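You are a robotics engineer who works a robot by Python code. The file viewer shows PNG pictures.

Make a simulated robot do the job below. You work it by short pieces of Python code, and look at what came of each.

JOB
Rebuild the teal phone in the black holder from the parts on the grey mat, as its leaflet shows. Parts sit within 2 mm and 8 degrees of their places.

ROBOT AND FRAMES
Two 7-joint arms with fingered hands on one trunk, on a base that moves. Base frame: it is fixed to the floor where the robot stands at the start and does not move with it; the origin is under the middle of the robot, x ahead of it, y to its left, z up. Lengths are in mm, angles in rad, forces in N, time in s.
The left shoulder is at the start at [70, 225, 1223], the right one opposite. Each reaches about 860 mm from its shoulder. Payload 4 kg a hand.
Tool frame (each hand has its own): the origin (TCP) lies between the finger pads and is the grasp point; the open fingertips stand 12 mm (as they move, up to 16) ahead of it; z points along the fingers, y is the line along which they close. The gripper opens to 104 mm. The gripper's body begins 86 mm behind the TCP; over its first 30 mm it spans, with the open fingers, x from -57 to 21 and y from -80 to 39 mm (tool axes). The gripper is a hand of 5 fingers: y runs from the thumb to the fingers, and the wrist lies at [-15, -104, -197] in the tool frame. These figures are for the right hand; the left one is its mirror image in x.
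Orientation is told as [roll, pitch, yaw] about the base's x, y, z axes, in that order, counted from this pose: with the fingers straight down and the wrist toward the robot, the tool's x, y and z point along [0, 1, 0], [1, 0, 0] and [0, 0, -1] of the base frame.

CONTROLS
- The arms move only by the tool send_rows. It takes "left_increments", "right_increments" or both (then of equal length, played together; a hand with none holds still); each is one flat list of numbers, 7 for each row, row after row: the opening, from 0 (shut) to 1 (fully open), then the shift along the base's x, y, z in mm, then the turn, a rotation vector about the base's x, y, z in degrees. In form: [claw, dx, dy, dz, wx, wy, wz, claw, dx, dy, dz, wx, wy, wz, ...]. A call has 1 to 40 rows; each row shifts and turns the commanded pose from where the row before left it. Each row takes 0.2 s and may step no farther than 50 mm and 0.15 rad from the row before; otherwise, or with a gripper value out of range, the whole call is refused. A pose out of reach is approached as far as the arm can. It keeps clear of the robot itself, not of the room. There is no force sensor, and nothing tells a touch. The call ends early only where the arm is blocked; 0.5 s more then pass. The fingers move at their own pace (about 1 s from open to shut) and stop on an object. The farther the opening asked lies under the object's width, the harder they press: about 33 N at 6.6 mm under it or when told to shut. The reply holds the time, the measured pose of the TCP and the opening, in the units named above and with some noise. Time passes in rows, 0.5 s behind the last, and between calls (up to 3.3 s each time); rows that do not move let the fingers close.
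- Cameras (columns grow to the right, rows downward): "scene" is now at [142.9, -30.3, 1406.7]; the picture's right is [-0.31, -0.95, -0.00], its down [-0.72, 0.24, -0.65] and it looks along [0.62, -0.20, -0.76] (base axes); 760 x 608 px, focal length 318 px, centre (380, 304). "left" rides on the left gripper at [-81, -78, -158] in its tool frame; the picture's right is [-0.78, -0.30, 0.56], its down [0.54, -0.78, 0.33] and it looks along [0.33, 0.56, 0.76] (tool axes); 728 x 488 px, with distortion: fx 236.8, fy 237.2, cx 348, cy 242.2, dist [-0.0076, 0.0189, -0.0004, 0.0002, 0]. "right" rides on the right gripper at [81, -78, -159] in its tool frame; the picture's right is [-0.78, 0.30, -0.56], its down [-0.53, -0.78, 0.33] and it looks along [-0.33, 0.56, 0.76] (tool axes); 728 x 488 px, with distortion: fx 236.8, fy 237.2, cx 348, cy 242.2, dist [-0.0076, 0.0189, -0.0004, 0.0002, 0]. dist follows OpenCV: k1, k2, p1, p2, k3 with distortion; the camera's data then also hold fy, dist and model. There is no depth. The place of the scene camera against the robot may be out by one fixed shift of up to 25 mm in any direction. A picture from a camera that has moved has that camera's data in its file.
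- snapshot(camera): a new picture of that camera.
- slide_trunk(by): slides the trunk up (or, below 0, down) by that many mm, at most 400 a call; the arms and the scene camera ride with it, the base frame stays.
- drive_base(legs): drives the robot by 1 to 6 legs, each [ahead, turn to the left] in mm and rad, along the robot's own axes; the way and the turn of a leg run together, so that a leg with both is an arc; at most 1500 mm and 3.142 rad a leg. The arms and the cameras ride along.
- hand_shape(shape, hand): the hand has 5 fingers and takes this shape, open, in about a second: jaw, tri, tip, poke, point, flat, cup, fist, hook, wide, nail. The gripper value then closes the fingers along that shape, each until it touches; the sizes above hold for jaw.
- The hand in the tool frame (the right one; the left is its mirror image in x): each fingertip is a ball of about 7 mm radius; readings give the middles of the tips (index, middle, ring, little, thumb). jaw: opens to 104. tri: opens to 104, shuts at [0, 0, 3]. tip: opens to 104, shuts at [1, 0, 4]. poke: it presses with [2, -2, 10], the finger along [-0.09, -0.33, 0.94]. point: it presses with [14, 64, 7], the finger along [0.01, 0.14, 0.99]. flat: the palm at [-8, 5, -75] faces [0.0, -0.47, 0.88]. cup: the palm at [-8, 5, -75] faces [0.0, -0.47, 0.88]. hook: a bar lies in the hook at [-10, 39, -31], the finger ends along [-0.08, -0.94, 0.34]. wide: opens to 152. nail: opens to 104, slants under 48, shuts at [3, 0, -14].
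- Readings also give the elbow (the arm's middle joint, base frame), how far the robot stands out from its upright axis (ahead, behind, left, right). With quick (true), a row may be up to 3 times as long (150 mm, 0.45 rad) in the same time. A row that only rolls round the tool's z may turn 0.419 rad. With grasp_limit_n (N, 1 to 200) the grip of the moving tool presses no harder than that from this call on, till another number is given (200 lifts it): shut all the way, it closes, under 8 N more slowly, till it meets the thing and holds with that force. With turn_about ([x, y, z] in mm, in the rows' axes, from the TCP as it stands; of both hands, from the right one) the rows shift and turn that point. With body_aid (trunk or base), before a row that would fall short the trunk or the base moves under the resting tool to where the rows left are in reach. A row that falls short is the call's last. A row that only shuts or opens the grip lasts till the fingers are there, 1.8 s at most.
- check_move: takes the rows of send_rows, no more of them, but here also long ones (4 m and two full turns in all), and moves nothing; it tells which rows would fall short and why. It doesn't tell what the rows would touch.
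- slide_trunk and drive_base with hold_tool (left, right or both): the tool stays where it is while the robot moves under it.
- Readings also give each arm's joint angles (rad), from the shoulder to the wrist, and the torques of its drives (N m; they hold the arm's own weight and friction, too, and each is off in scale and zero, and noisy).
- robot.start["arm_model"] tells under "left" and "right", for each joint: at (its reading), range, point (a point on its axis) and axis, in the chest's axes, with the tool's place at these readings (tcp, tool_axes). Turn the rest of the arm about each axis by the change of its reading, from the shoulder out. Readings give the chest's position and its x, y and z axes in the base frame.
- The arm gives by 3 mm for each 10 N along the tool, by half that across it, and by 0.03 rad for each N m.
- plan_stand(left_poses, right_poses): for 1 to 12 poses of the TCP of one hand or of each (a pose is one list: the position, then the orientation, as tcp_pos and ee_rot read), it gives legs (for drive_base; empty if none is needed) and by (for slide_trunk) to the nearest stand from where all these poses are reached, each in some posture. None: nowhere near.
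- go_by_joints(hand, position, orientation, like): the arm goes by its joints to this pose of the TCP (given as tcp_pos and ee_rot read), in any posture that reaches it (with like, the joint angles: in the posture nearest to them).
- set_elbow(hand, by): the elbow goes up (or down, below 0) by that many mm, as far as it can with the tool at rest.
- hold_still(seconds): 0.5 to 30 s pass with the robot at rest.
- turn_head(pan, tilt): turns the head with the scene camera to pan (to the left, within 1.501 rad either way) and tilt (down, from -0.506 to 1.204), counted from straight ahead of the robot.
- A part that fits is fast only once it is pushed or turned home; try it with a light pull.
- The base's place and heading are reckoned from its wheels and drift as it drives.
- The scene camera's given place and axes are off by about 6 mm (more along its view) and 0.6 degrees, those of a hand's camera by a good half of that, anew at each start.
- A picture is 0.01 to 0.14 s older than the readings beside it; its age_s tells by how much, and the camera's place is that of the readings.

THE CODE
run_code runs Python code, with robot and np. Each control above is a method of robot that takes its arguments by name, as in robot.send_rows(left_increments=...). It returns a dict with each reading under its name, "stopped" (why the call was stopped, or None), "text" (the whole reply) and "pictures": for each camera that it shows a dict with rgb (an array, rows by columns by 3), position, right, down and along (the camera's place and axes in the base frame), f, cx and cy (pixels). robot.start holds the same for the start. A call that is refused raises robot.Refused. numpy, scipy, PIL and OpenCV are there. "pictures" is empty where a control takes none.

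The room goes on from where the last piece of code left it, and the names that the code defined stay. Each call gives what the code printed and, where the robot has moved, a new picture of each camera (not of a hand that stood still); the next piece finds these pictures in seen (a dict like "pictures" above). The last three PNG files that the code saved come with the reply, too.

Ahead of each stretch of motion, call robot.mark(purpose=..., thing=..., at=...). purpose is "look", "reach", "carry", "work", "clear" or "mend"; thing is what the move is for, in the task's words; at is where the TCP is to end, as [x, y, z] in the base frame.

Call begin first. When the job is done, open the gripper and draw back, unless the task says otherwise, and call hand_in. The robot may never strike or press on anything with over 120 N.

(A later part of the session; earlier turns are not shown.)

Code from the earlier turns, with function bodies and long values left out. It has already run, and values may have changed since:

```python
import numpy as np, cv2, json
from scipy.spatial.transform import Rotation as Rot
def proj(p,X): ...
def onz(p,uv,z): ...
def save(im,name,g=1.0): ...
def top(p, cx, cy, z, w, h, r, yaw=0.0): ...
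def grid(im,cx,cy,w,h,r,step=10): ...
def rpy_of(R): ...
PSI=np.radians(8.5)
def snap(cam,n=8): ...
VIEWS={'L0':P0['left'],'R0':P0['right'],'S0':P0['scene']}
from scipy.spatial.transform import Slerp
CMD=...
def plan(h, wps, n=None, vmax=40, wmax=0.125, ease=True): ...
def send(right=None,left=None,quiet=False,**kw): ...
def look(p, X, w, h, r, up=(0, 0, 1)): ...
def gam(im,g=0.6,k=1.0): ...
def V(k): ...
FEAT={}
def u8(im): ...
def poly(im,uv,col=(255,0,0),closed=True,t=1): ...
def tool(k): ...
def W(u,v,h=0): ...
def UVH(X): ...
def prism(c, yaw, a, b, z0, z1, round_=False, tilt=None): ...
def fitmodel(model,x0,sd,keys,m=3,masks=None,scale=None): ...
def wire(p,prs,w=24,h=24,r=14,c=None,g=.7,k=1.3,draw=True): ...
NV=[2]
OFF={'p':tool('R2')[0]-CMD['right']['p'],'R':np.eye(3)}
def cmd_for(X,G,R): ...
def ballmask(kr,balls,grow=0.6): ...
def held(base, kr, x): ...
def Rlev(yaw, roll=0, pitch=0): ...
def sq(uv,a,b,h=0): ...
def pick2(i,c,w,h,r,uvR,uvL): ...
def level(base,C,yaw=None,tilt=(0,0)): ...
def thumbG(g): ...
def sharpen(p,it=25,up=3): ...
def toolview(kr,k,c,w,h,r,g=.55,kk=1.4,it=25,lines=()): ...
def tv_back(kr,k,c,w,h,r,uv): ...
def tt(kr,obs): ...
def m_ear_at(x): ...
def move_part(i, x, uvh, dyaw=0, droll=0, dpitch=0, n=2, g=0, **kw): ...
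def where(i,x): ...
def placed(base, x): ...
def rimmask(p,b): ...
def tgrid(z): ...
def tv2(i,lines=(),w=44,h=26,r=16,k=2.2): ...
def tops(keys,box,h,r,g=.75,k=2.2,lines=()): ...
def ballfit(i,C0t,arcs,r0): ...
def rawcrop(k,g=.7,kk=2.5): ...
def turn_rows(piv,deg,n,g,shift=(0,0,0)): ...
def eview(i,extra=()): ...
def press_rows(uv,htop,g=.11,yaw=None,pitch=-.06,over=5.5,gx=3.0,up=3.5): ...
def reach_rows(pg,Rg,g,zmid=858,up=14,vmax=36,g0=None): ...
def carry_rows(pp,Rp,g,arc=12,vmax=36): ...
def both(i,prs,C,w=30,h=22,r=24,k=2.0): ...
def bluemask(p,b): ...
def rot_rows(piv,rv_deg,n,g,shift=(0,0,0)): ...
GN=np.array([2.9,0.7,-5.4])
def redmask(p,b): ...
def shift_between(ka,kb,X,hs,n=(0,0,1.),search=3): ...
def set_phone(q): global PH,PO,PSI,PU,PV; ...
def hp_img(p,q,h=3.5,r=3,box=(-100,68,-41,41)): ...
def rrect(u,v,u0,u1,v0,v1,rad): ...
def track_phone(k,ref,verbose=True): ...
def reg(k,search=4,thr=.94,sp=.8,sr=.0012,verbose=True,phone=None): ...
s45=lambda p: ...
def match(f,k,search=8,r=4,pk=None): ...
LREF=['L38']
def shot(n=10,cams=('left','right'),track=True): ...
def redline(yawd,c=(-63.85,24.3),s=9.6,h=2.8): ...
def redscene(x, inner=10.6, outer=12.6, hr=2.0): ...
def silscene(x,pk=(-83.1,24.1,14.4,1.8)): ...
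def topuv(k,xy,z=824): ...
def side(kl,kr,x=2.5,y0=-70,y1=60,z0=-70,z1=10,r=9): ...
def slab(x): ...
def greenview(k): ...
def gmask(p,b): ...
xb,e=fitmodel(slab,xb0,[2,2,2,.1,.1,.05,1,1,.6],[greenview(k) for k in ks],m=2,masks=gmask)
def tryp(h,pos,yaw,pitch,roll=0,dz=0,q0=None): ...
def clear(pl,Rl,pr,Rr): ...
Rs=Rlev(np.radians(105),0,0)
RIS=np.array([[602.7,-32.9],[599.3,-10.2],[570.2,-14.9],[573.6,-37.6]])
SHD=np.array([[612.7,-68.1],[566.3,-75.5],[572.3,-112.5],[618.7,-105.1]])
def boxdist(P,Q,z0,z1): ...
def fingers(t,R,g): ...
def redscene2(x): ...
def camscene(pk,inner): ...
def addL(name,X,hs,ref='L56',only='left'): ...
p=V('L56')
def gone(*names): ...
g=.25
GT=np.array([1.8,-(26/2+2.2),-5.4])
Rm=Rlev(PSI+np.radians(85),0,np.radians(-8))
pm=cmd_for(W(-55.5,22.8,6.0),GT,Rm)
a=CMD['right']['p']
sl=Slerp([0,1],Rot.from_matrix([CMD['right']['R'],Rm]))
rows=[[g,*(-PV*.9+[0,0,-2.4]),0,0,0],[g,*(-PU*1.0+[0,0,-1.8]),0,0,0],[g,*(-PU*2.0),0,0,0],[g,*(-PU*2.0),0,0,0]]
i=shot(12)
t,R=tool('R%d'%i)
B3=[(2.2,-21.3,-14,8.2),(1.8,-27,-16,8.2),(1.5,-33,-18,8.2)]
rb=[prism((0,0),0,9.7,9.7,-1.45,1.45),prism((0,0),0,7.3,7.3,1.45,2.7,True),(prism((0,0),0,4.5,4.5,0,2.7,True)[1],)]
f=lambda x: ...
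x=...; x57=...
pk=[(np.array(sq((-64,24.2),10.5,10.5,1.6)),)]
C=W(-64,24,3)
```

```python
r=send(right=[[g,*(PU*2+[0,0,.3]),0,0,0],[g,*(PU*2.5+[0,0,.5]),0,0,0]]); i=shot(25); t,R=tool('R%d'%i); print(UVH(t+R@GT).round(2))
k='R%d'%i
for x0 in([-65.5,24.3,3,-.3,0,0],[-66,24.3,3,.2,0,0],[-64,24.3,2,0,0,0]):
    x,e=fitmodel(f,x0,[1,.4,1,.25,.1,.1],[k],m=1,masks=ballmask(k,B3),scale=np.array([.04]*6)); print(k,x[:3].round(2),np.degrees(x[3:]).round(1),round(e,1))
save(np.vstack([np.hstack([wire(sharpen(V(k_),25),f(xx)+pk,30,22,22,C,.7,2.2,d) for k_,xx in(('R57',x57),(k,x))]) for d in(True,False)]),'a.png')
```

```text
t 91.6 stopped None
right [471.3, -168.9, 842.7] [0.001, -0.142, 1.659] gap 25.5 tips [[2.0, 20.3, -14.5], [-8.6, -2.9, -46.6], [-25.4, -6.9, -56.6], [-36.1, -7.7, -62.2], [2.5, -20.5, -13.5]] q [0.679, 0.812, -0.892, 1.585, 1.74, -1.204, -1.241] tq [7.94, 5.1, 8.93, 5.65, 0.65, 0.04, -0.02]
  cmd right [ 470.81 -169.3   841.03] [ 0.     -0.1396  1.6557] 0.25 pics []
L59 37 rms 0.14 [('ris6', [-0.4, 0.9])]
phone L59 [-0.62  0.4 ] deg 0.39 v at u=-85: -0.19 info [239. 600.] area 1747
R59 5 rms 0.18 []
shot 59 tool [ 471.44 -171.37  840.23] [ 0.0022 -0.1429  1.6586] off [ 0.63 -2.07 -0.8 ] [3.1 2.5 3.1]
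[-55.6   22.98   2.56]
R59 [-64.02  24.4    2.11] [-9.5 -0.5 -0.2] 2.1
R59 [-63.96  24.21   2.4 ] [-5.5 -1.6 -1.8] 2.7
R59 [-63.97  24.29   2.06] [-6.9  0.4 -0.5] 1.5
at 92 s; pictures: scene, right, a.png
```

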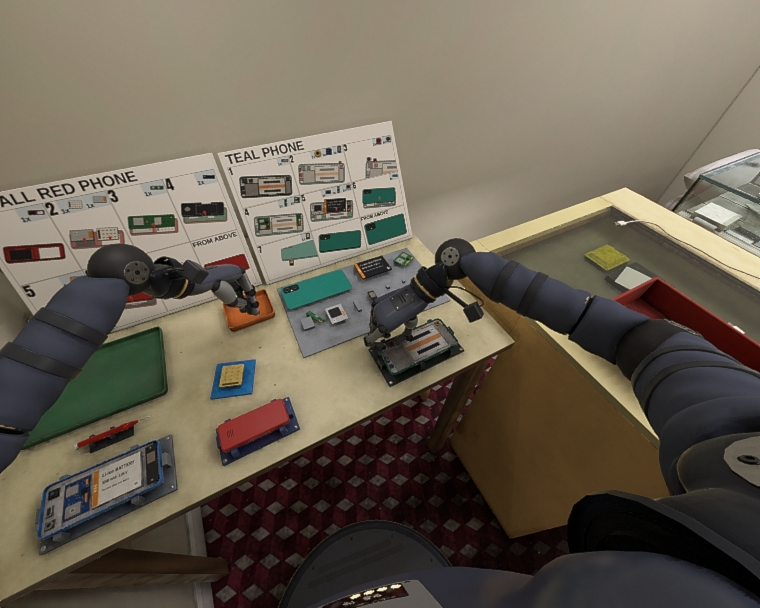

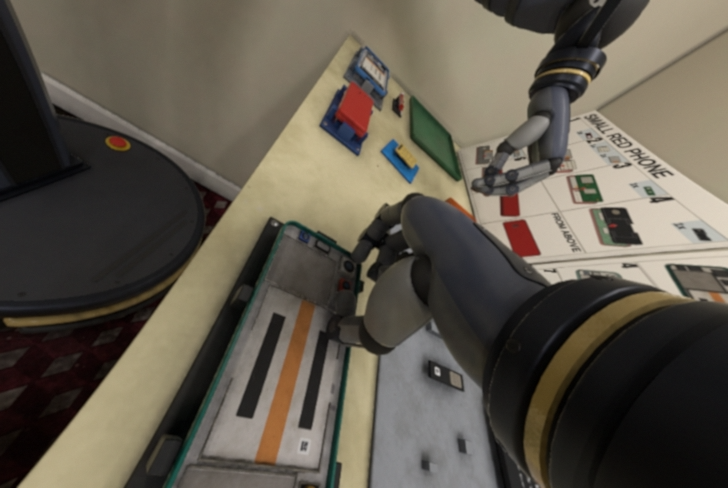

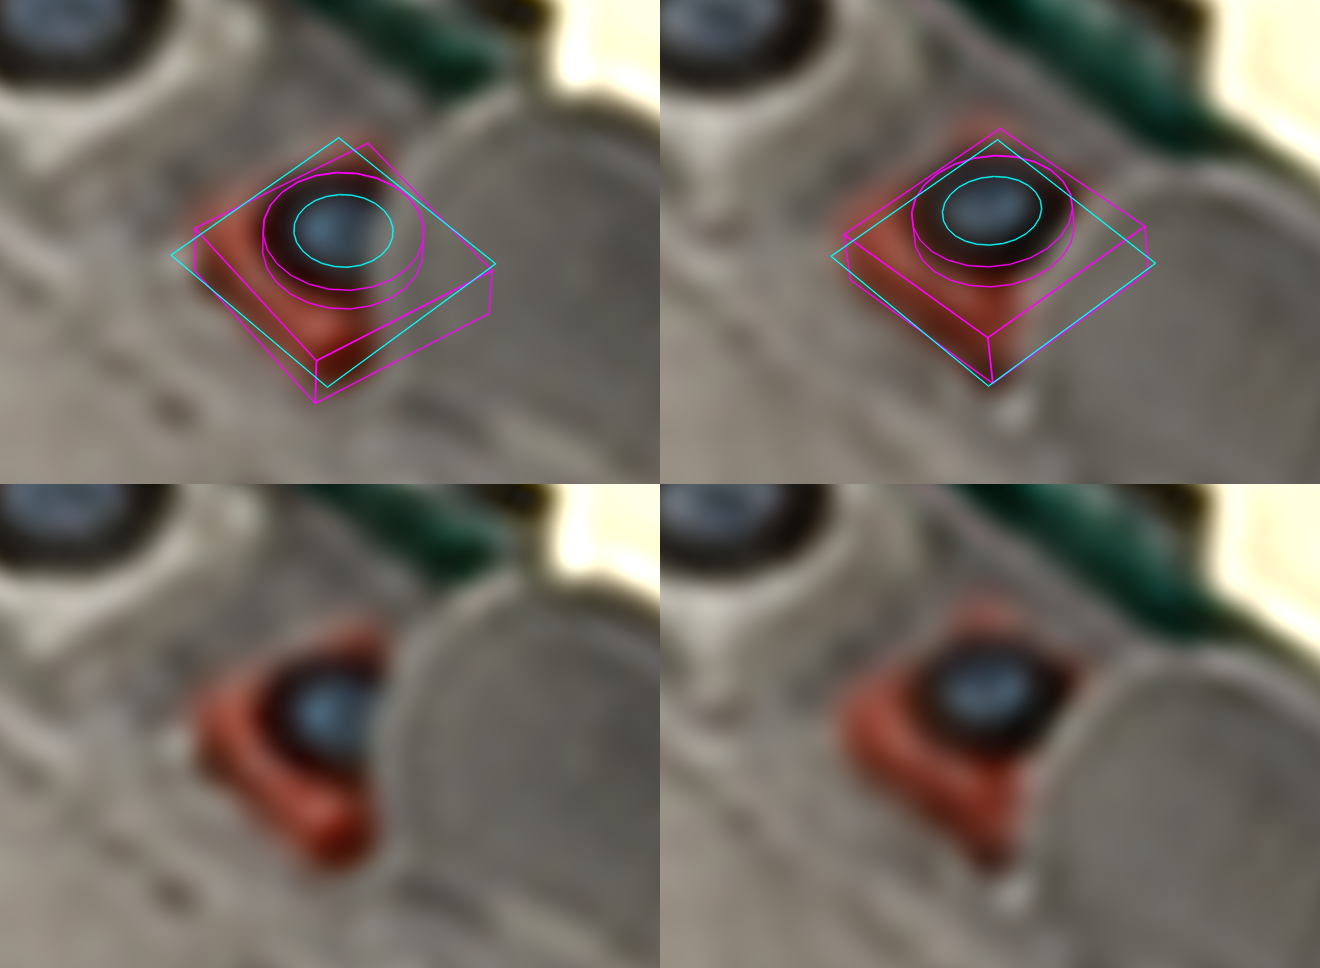

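```python
g=.30; Gp=np.array([2.6,-21.3,-5.3]); Rq=Rlev(PSI+np.radians(88),0,np.radians(-5)); OFF['p']=np.array([.5,-1.9,-.7])
pt=cmd_for(W(-63.7,24.3,4.9),Gp,Rq); a=CMD['right']['p']; z=pt[2]+3.2
rows=plan('right',[(np.r_[a[:2]+PU[:2]*.5,a[2]+5.2],None,.25),(np.r_[pt[:2],z],Rq,g)],n=4); dz=(pt[2]-6-z)/3
rows=np.vstack([rows]+[[g,0,0,dz,0,0,0]]*3); print(np.round(rows,2))
robot.mark(purpose='work',thing='press the red camera home',at=[float(v) for v in a+rows[:,1:4].sum(0)])
r=send(right=rows); i=shot(20); t,R=tool('R%d'%i); print(UVH(t+R@Gp).round(2))
save(tops(['R%d'%(i-1),'R%d'%i],(-80,-45,10,38),3,18),'a.png')
```

```text
[[ 0.25  0.08 -0.49  4.78  0.    0.    0.  ]
 [ 0.27 -0.09  1.83  0.43 -1.01 -0.11  1.01]
 [ 0.29 -0.37  6.62  0.   -1.23 -0.14  1.22]
 [ 0.3  -0.36  5.99  0.   -0.75 -0.08  0.74]
 [ 0.3   0.    0.   -3.07  0.    0.    0.  ]
 [ 0.3   0.    0.   -3.07  0.    0.    0.  ]
 [ 0.3   0.    0.   -3.07  0.    0.    0.  ]]
t 93.2 stopped None
right [470.1, -155.3, 841.8] [-0.006, -0.09, 1.711] gap 31.5 tips [[2.1, 23.1, -13.4], [-8.6, -2.9, -46.6], [-25.4, -6.9, -56.6], [-36.1, -7.7, -62.2], [2.2, -22.3, -16.5]] q [0.717, 0.773, -0.929, 1.595, 1.674, -1.234, -1.206] tq [5.84, 2.71, 5.55, 4.59, 0.17, 0.17, -0.15]
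  cmd right [ 470.08 -155.34  837.04] [ 0.     -0.0873  1.7076] 0.3 pics []
L60 35 rms 0.14 [('ris6', [-0.3, 0.7])]
phone L60 [-0.6   0.27] deg 0.2 v at u=-85: -0.02 info [ 72. 335.] area 760
R60 5 rms 0.09 []
shot 60 tool [ 470.6  -158.09  839.88] [-0.0048 -0.0889  1.7086] off [ 0.52 -2.75  2.84] [ 2.3 -4.5  0.5]
[-62.95  24.08   2.39]
at 93 s; pictures: scene, right, a.png
```

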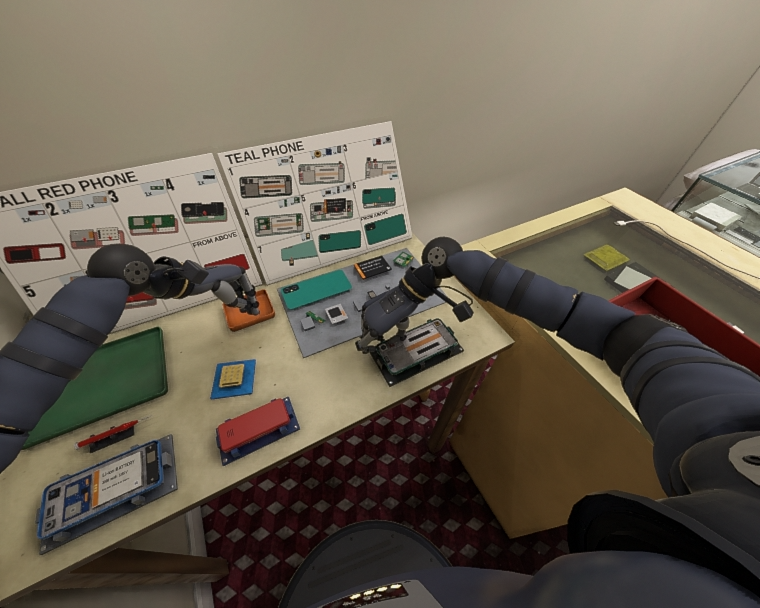

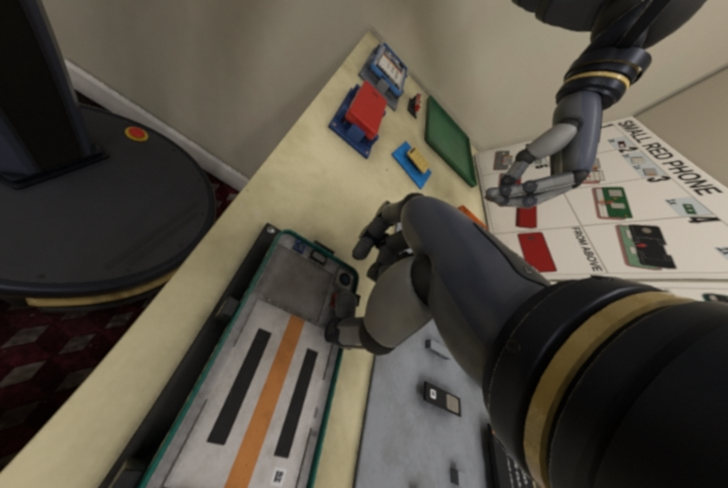

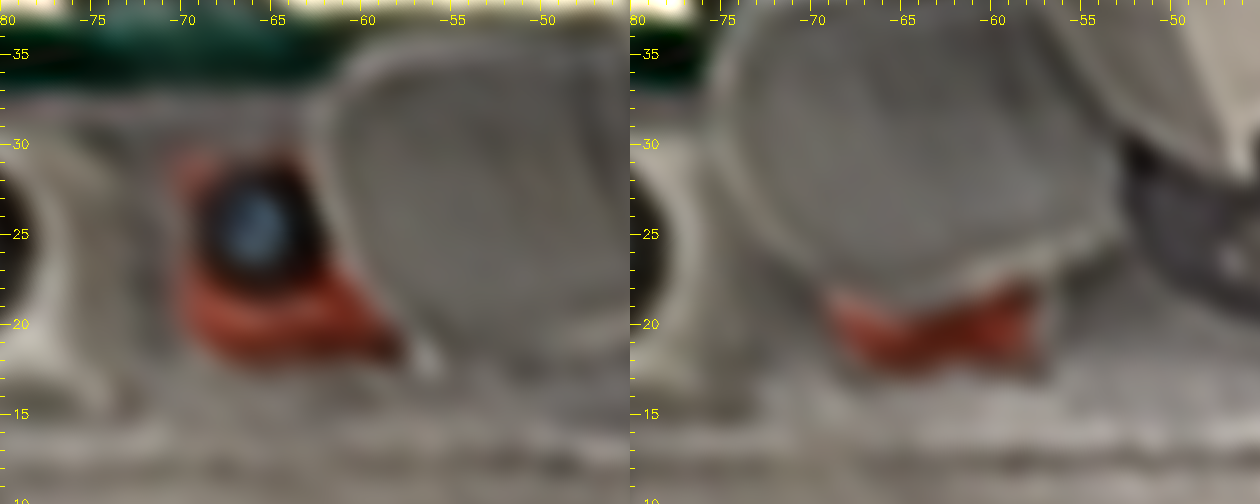

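```python
OFF['p']=np.array([-.8,-2.3,-1.3]); ps=cmd_for([614.3,-37.4,836],GN,Rs)
robot.mark(purpose='reach',thing='sub-board',at=[float(v) for v in ps])
r=send(right=[[g,0,0,9,0,0,0],[.28,5,1.5,11,0,0,0]]); i=shot(25); k='R%d'%i
B3=[(2.2,-23,-14,8.2),(1.8,-29,-16,8.2),(1.5,-35,-18,8.2)]
x,e=fitmodel(f,[-64,24.3,1.6,0,0,0],[1,.4,1,.1,.1,.1],[k],m=1,masks=ballmask(k,B3),scale=np.array([.04]*6)); print(k,x[:3].round(2),np.degrees(x[3:]).round(1),round(e,1))
save(np.hstack([wire(sharpen(V(k),25),f(x)+pk,30,22,22,C,.7,2.2,d) for d in(True,False)]),'a.png')
save(tops(['R57','R%d'%i],(-96,-50,5,40),3,14),'b.png')
```

```text
t 94.0 stopped None
right [474.7, -154.1, 857.5] [-0.004, -0.089, 1.711] gap 29.3 tips [[2.1, 21.9, -14.1], [-9.0, -4.1, -46.6], [-25.4, -6.9, -56.6], [-36.1, -7.7, -62.2], [2.2, -23.0, -15.5]] q [0.744, 0.773, -0.918, 1.611, 1.682, -1.258, -1.176] tq [8.29, 3.6, 8.93, 4.94, 0.63, 0.09, 0.05]
  cmd right [ 475.08 -153.84  857.04] [ 0.     -0.0873  1.7076] 0.28 pics []
L61 38 rms 0.13 [('ris6', [-0.3, 0.8])]
phone L61 [-0.62  0.38] deg 0.33 v at u=-85: -0.11 info [158. 456.] area 1168
R61 6 rms 0.08 []
shot 61 tool [ 474.5  -155.98  855.83] [-0.0023 -0.0896  1.7097] off [-0.57 -2.13 -1.21] [ 2.6 -1.9  1.8]
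R61 [-62.33  22.61   4.3 ] [ 3.6 -2.8  2.2] 3.8
at 94 s; pictures: scene, right, a.png, b.png
```

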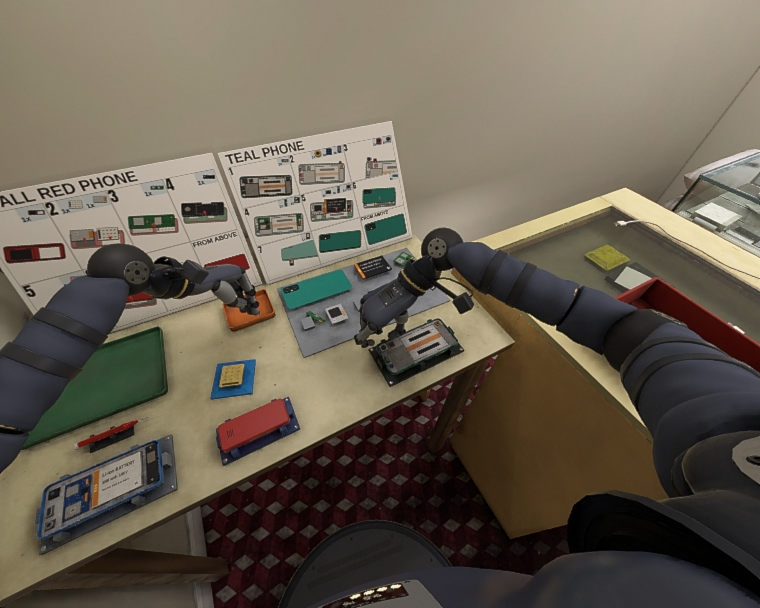

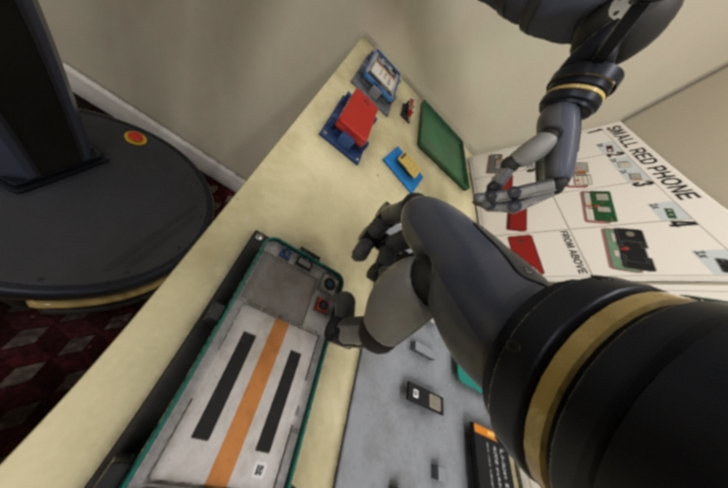

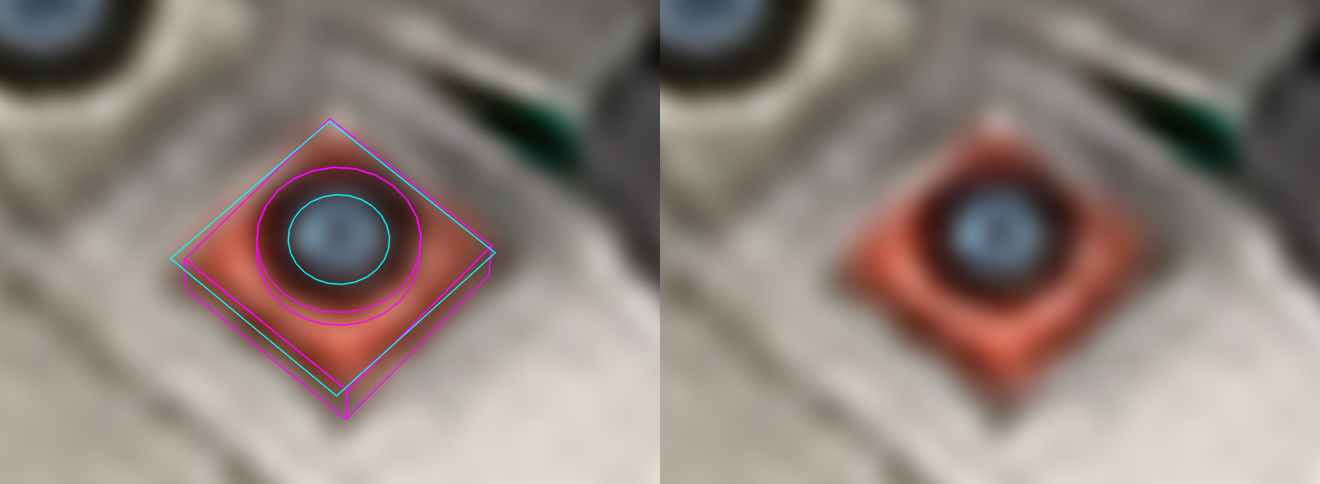

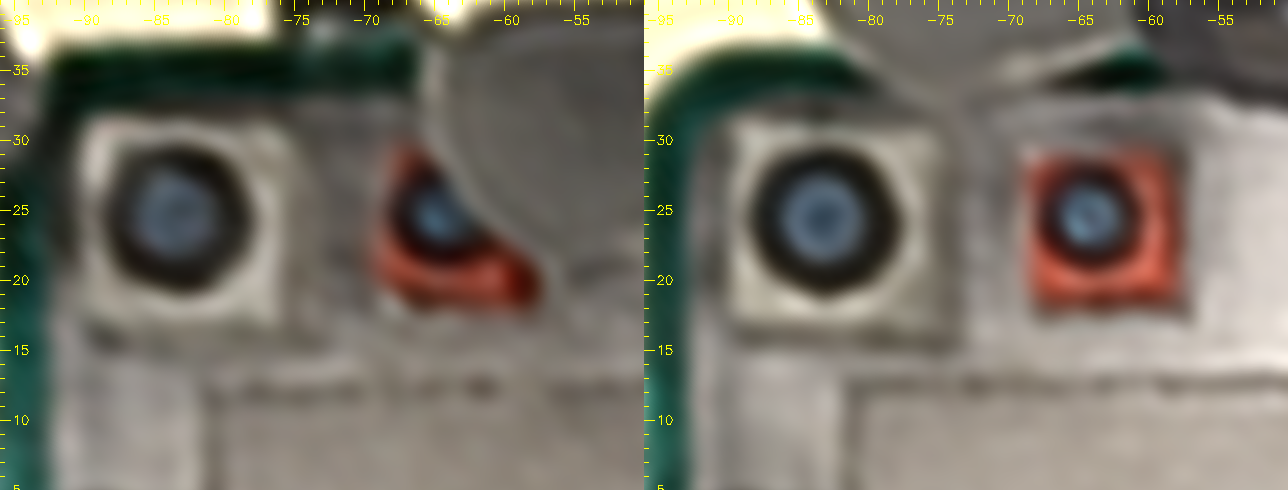

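```python
a=CMD['right']['p']; sl=Slerp([0,1],Rot.from_matrix([CMD['right']['R'],Rs])); g=.25
rows=plan('right',[((a+ps)/2*[1,1,0]+[0,0,860],sl(.55).as_matrix(),g),(ps+[-2,-2,9],Rs,g),(ps,None,g)],vmax=36); print(np.round(rows,1))
r=send(right=rows)
def shot2(n=12,**kw):
    NV[0]+=1; i=NV[0]
    VIEWS['L%d'%i]=snap('left',n); reg('L%d'%i); track_phone('L%d'%i,LREF[0])
    k='R%d'%i; VIEWS[k]=snap('right',n); reg(k,**kw); t,R=tool(k); c=CMD['right']; VIEWS[k]['cmd']=dict(c); OFF['p']=t-c['p']; OFF['R']=R@c['R'].T
    print('shot',i,'tool',t.round(2),rpy_of(R).round(4),'off',OFF['p'].round(2),'pinch',(t+R@GN).round(2)); return i
for nm,X,hs in[('rA',(*RIS[2],829.8),6),('rB',(*RIS[3],829.8),6),('sA',(*SHD[1],831.6),6),('sB',(*SHD[2],831.6),6),('sC',(*SHD[3],831.6),6),('mNL',onz(V('R56'),[(276,166)],821.7)[0],8),('rS',onz(V('R56'),[(232,398)],829.8)[0],14)]: addL(nm,X,hs,'R56','right')
FEAT['ris6']['static']=False
i=shot2(14,search=6,thr=.9,sp=2,sr=.003)
save(tops(['L%d'%i,'L56'],(-96,-50,5,40),3,14),'b.png')
```

```text
[[ 0.3  9.6  8.   1.  -0.4 -0.1  0.5]
 [ 0.3 15.4 12.8  1.1 -0.6 -0.1  0.8]
 [ 0.3 19.5 16.2  0.7 -0.7 -0.1  1.1]
 [ 0.3 21.8 18.1  0.2 -0.8 -0.2  1.2]
 [ 0.2 24.9 20.5 -1.5 -0.7 -0.2  1.1]
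 [ 0.2 26.3 21.5 -5.4 -0.7 -0.1  1. ]
 [ 0.2 17.9 14.8 -7.1 -0.6 -0.1  0.9]
 [ 0.2  6.2  5.6 -6.8 -0.4 -0.1  0.5]
 [ 0.2  1.3  1.3 -7.2  0.   0.   0. ]]
t 96.2 stopped None
right [619.2, -35.1, 832.6] [0.002, -0.002, 1.833] gap 27.7 tips [[1.9, 20.9, -14.1], [-9.0, -4.1, -46.6], [-25.4, -6.9, -56.6], [-36.1, -7.7, -62.2], [3.2, -22.1, -15.0]] q [1.115, 0.077, -1.016, 0.548, 1.566, -1.381, -1.555] tq [11.67, -0.55, 5.21, 6.91, 0.63, -0.07, 0.09]
  cmd right [618.08 -35.03 831.9 ] [-0.     -0.      1.8326] 0.25 pics []
L62 37 rms 0.08 [('ris5', [-0.5, -0.1])]
phone L62 [-0.6   0.29] deg 0.37 v at u=-85: -0.26 info [1451. 3939.] area 11077
R62 12 rms 0.2 [('sub', [0.7, -0.1])]
shot 62 tool [617.69 -36.84 830.96] [ 2.4000e-03 -1.2000e-03  1.8266e+00] off [-0.4  -1.81 -0.94] pinch [614.72 -36.9  836.37]
at 96 s; pictures: scene, right, b.png
```

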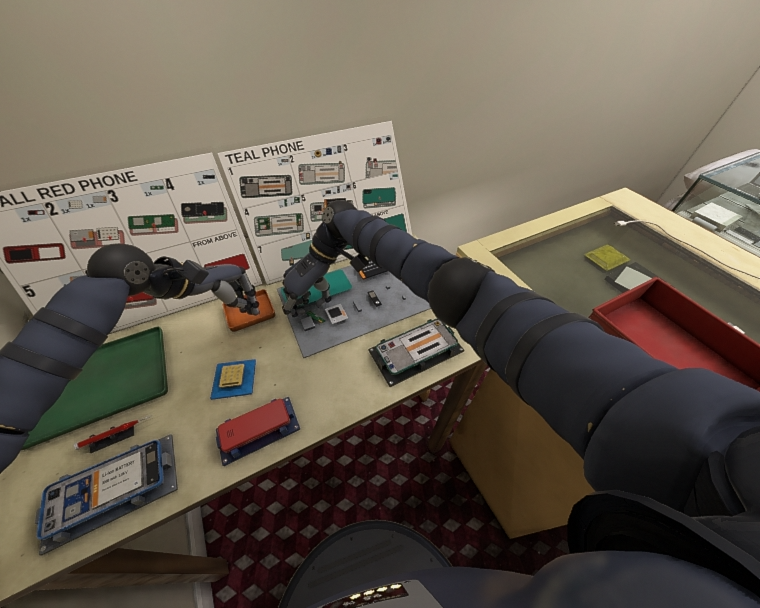

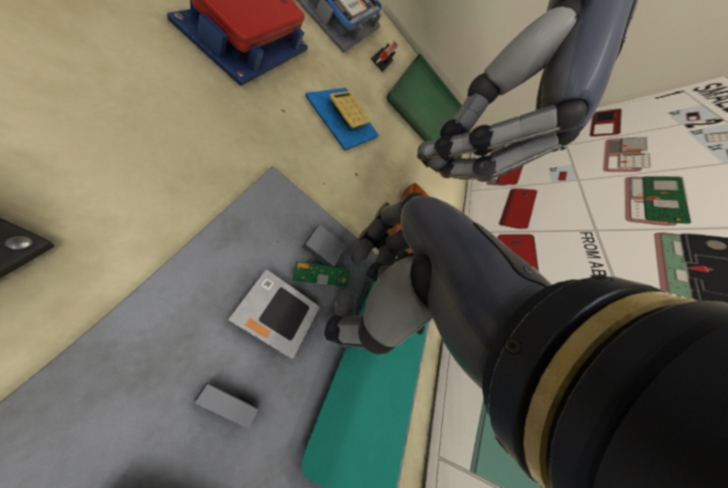

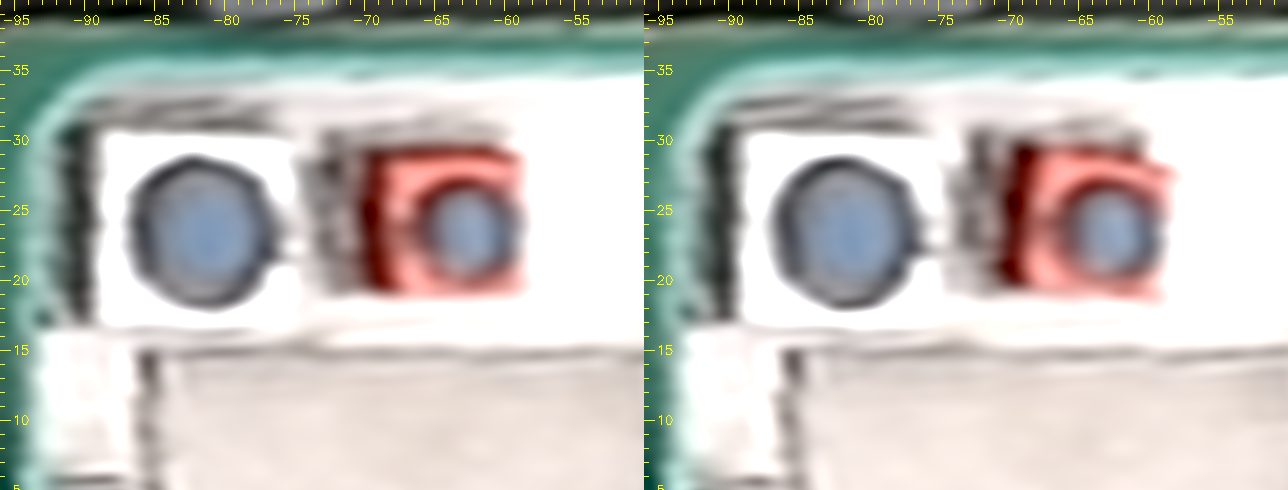

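```python
gone('sub'); LREF[0]='L62'
r=send(right=[[g,-.3,-.3,-6,0,0,0],[g,0,0,-5.5,0,0,0],[g,0,0,-3.7,0,0,0]],grasp_limit_n=3); i=shot2(14,search=6,thr=.9,sp=2,sr=.003)
save(np.hstack([wire(sharpen(V(c+str(i)),20 if c=='R' else 6),slab(xb),80,70,8,np.array([608,-40,826.]),.7,1.8) for c in 'RL']),'a.png')
```

```text
t 97.3 stopped None
right [618.4, -35.8, 818.0] [0.0, -0.002, 1.831] gap 27.7 tips [[2.3, 20.2, -14.6], [-9.0, -4.1, -46.6], [-25.4, -6.9, -56.6], [-36.1, -7.7, -62.2], [3.2, -22.1, -15.0]] q [1.11, 0.049, -1.011, 0.475, 1.562, -1.365, -1.607] tq [11.42, -1.81, 3.81, 5.9, 0.45, -0.08, -0.05]
  cmd right [617.78 -35.33 816.7 ] [-0.     -0.      1.8326] 0.25 pics []
L63 36 rms 0.04 []
phone L63 [-0.6   0.36] deg 0.38 v at u=-85: -0.21 info [1515. 3998.] area 11034
R63 11 rms 0.19 [('rA', [0.3, 0.6])]
shot 63 tool [617.32 -37.23 816.57] [ 0.0043 -0.0047  1.8273] off [-0.46 -1.9  -0.13] pinch [614.37 -37.3  821.98]
at 97 s; pictures: scene, right, a.png
```

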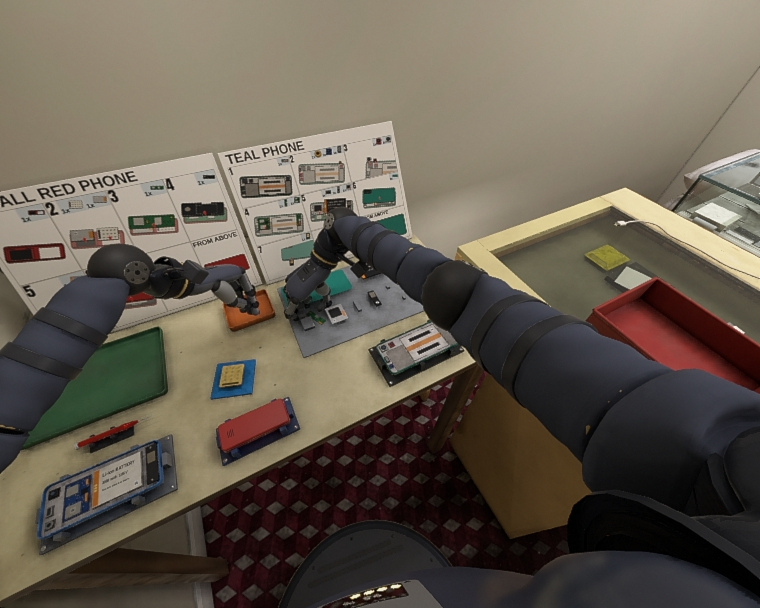

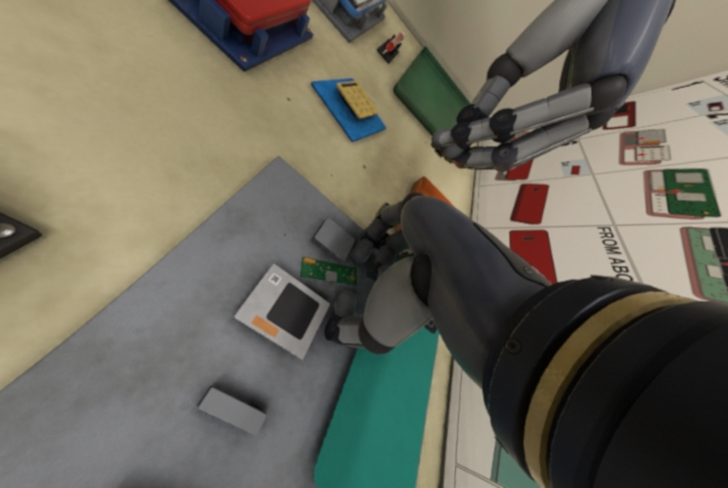

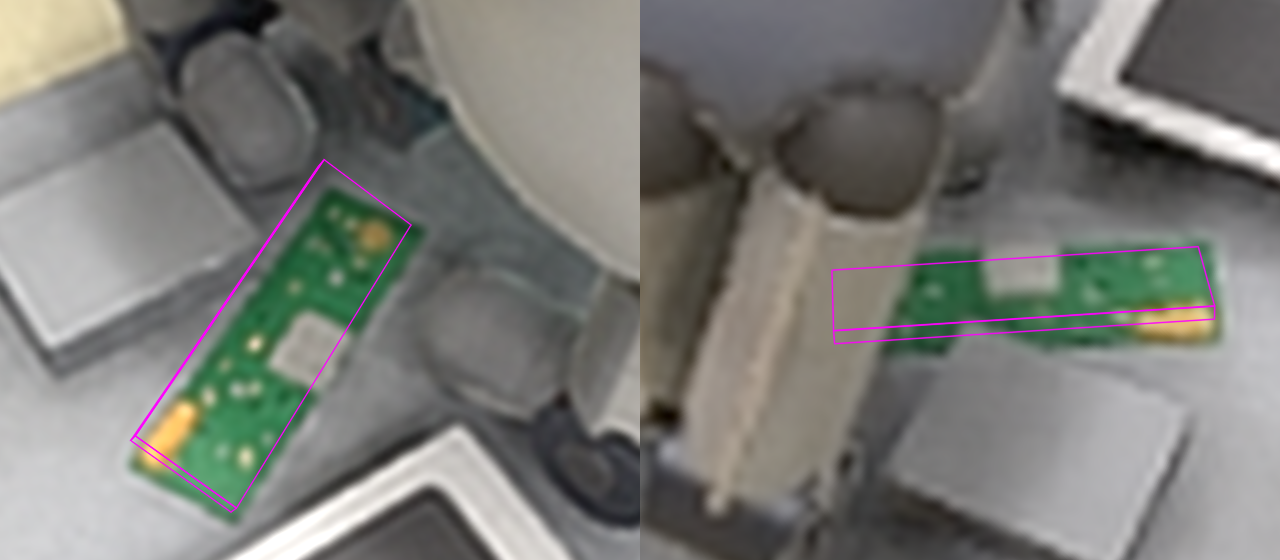

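```python
ims=[]
t,R=tool('R%d'%i)
for k in ['R%d'%i,'L%d'%i]:
    p=sharpen(V(k),20 if k[0]=='R' else 6); im=grid(gam(np.clip(top(p,603,-42,822.8,66,66,10),0,255),.7,1.8),603,-42,66,66,10,5)
    for sg,xa,xb_ in((1,-1,7),(-1,-3.2,6.8)):
        X=t+np.array([[xa,.5+sg*15.5,-5.4],[xb_,.5+sg*15.5,-5.4]])@R.T; poly(im,np.c_[(-9-X[:,1])*10,(636-X[:,0])*10],(255,0,255))
    ims.append(im)
save(np.hstack(ims),'a.png')
```

```text
at 97 s; pictures: a.png
```

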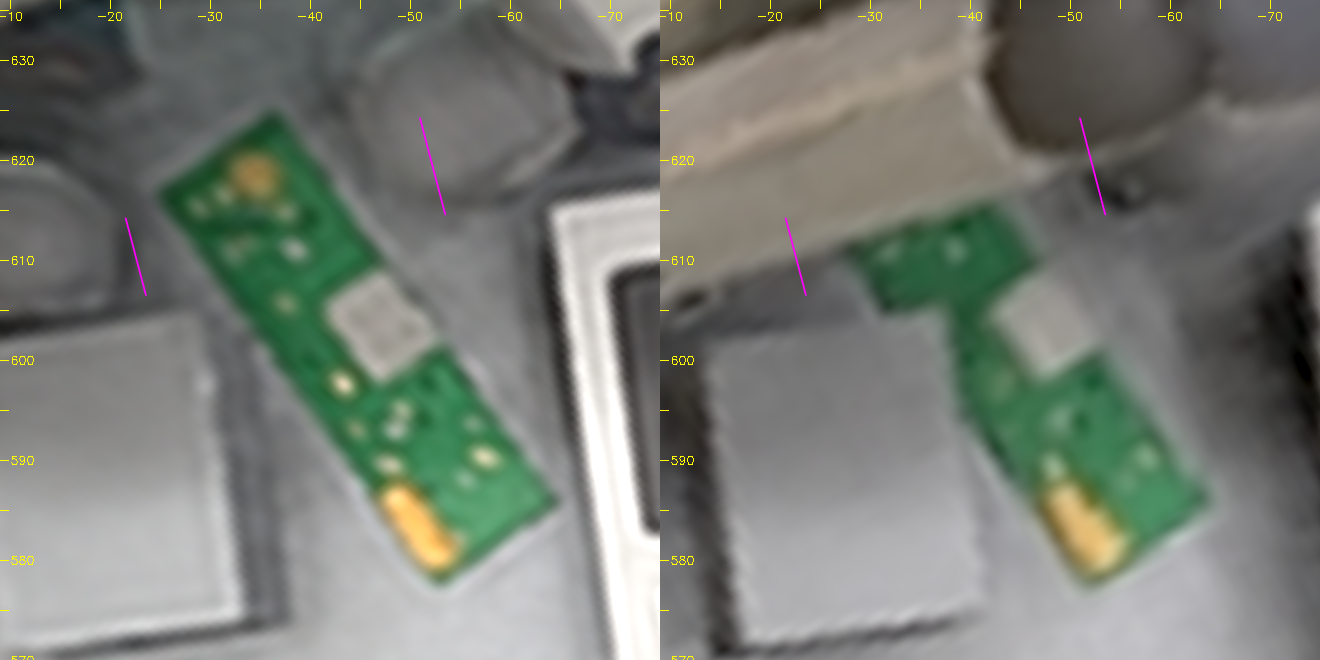

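```python
r=send(right=[[.21,0,-.3,-.4,0,0,0],[.17,0,-.4,0,0,0,0],[.135,0,0,0,0,0,0],[.10,0,0,0,0,0,0]],grasp_limit_n=5); i=shot2(14,search=6,thr=.9,sp=2,sr=.003)
def subview(i,g):
    ims=[]; t,R=tool('R%d'%i)
    for k in ['R%d'%i,'L%d'%i]:
        p=sharpen(V(k),20 if k[0]=='R' else 6); im=grid(gam(np.clip(top(p,603,-42,822.8,66,66,10),0,255),.7,1.8),603,-42,66,66,10,5)
        for sg,xa,xb_ in((1,-1,7),(-1,-3.2,6.8)):
            X=t+np.array([[xa,.5+sg*(g/2+1.6),-5.4],[xb_,.5+sg*(g/2+1.6),-5.4]])@R.T; poly(im,np.c_[(-9-X[:,1])*10,(636-X[:,0])*10],(255,0,255))
        ims.append(im)
    save(np.hstack(ims),'a.png')
subview(i,r['right_finger_gap'])
```

```text
t 98.9 stopped None
right [617.6, -36.1, 817.6] [0.0, -0.002, 1.831] gap 13.1 tips [[3.3, 12.5, -13.9], [-8.3, -2.9, -57.4], [-25.0, -4.5, -64.2], [-36.9, -6.2, -69.3], [2.2, -13.5, -15.9]] q [1.11, 0.049, -1.011, 0.475, 1.562, -1.365, -1.609] tq [11.55, -0.97, 4.1, 6.51, 0.57, -0.17, 0.01]
  cmd right [617.78 -36.03 816.3 ] [-0.     -0.      1.8326] 0.1 pics []
L64 35 rms 0.03 []
phone L64 [-0.6   0.37] deg 0.38 v at u=-85: -0.20 info [1514. 3977.] area 11090
R64 11 rms 0.16 []
shot 64 tool [617.4  -38.18 815.81] [ 0.0038 -0.0021  1.8275] off [-0.38 -2.15 -0.49] pinch [614.44 -38.24 821.22]
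at 99 s; pictures: scene, right, a.png
```

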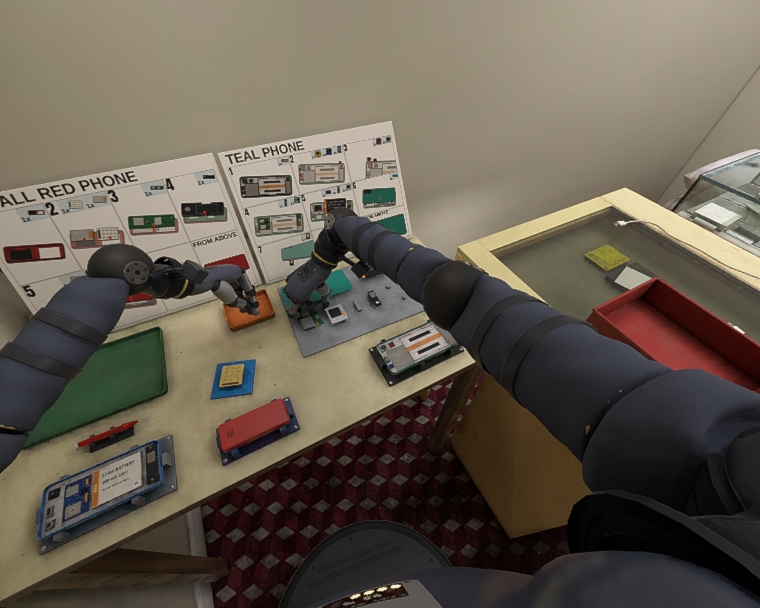

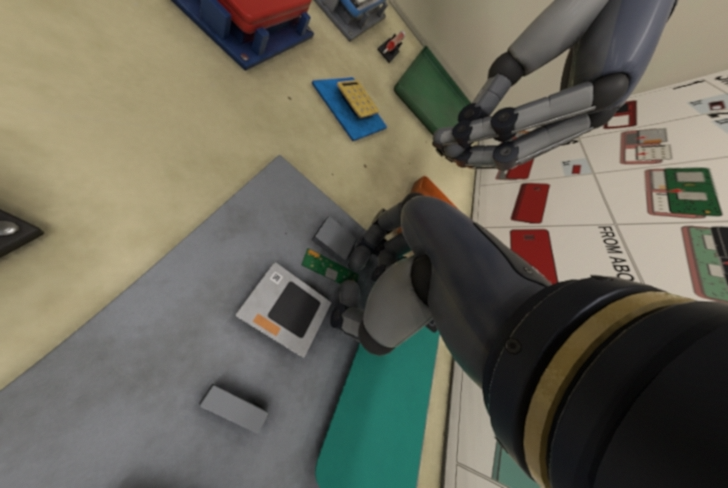

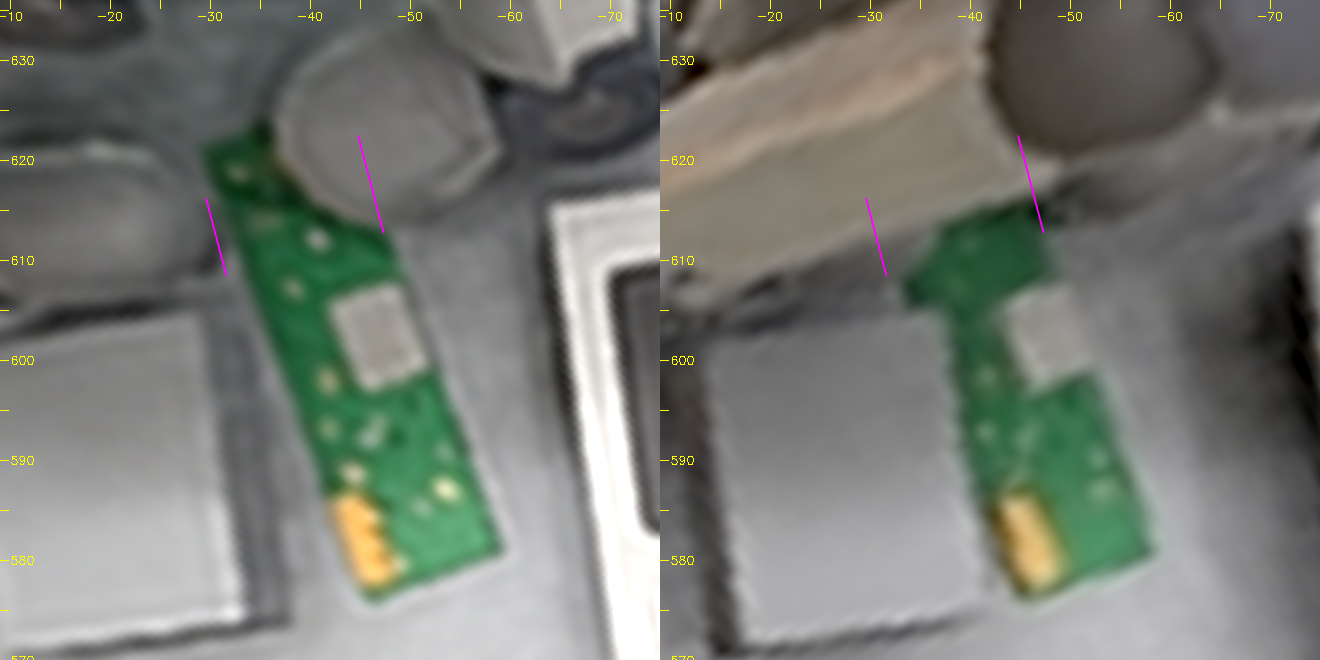

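```python
robot.mark(purpose='carry',thing='sub-board',at=[float(v) for v in W(51,10,5)])
r=send(right=[[.07,0,0,0,0,0,0],[.07,0,0,4,0,0,0],[.07,0,0,8,0,0,0]]); i=shot2(14,search=6,thr=.9,sp=2,sr=.003)
t,R=tool('R%d'%i); C=t+R@np.array([18,0,-5])
save(np.hstack([u8(gam(look(sharpen(V(c+str(i)),20 if c=='R' else 6),C,80,70,8)[0].clip(0,255),.7,1.8)) for c in 'RL']),'a.png')
```

```text
t 100.0 stopped None
right [617.3, -37.4, 829.2] [0.0, 0.0, 1.831] gap 11.3 tips [[3.7, 11.6, -13.9], [-8.3, -2.9, -57.4], [-25.0, -4.5, -64.2], [-36.9, -6.2, -69.3], [2.8, -12.3, -15.4]] q [1.108, 0.077, -1.009, 0.545, 1.557, -1.377, -1.562] tq [11.68, -0.69, 5.19, 6.76, 0.69, -0.18, 0.1]
  cmd right [617.78 -36.03 828.3 ] [-0.     -0.      1.8326] 0.07 pics []
L65 36 rms 0.05 []
phone L65 [-0.62  0.36] deg 0.38 v at u=-85: -0.20 info [1457. 3973.] area 10834
R65 11 rms 0.2 [('rB', [-0.0, 0.6])]
shot 65 tool [616.97 -38.13 827.06] [ 3.0000e-03 -1.1000e-03  1.8268e+00] off [-0.82 -2.1  -1.24] pinch [614.   -38.18 832.46]
at 100 s; pictures: scene, right, a.png
```

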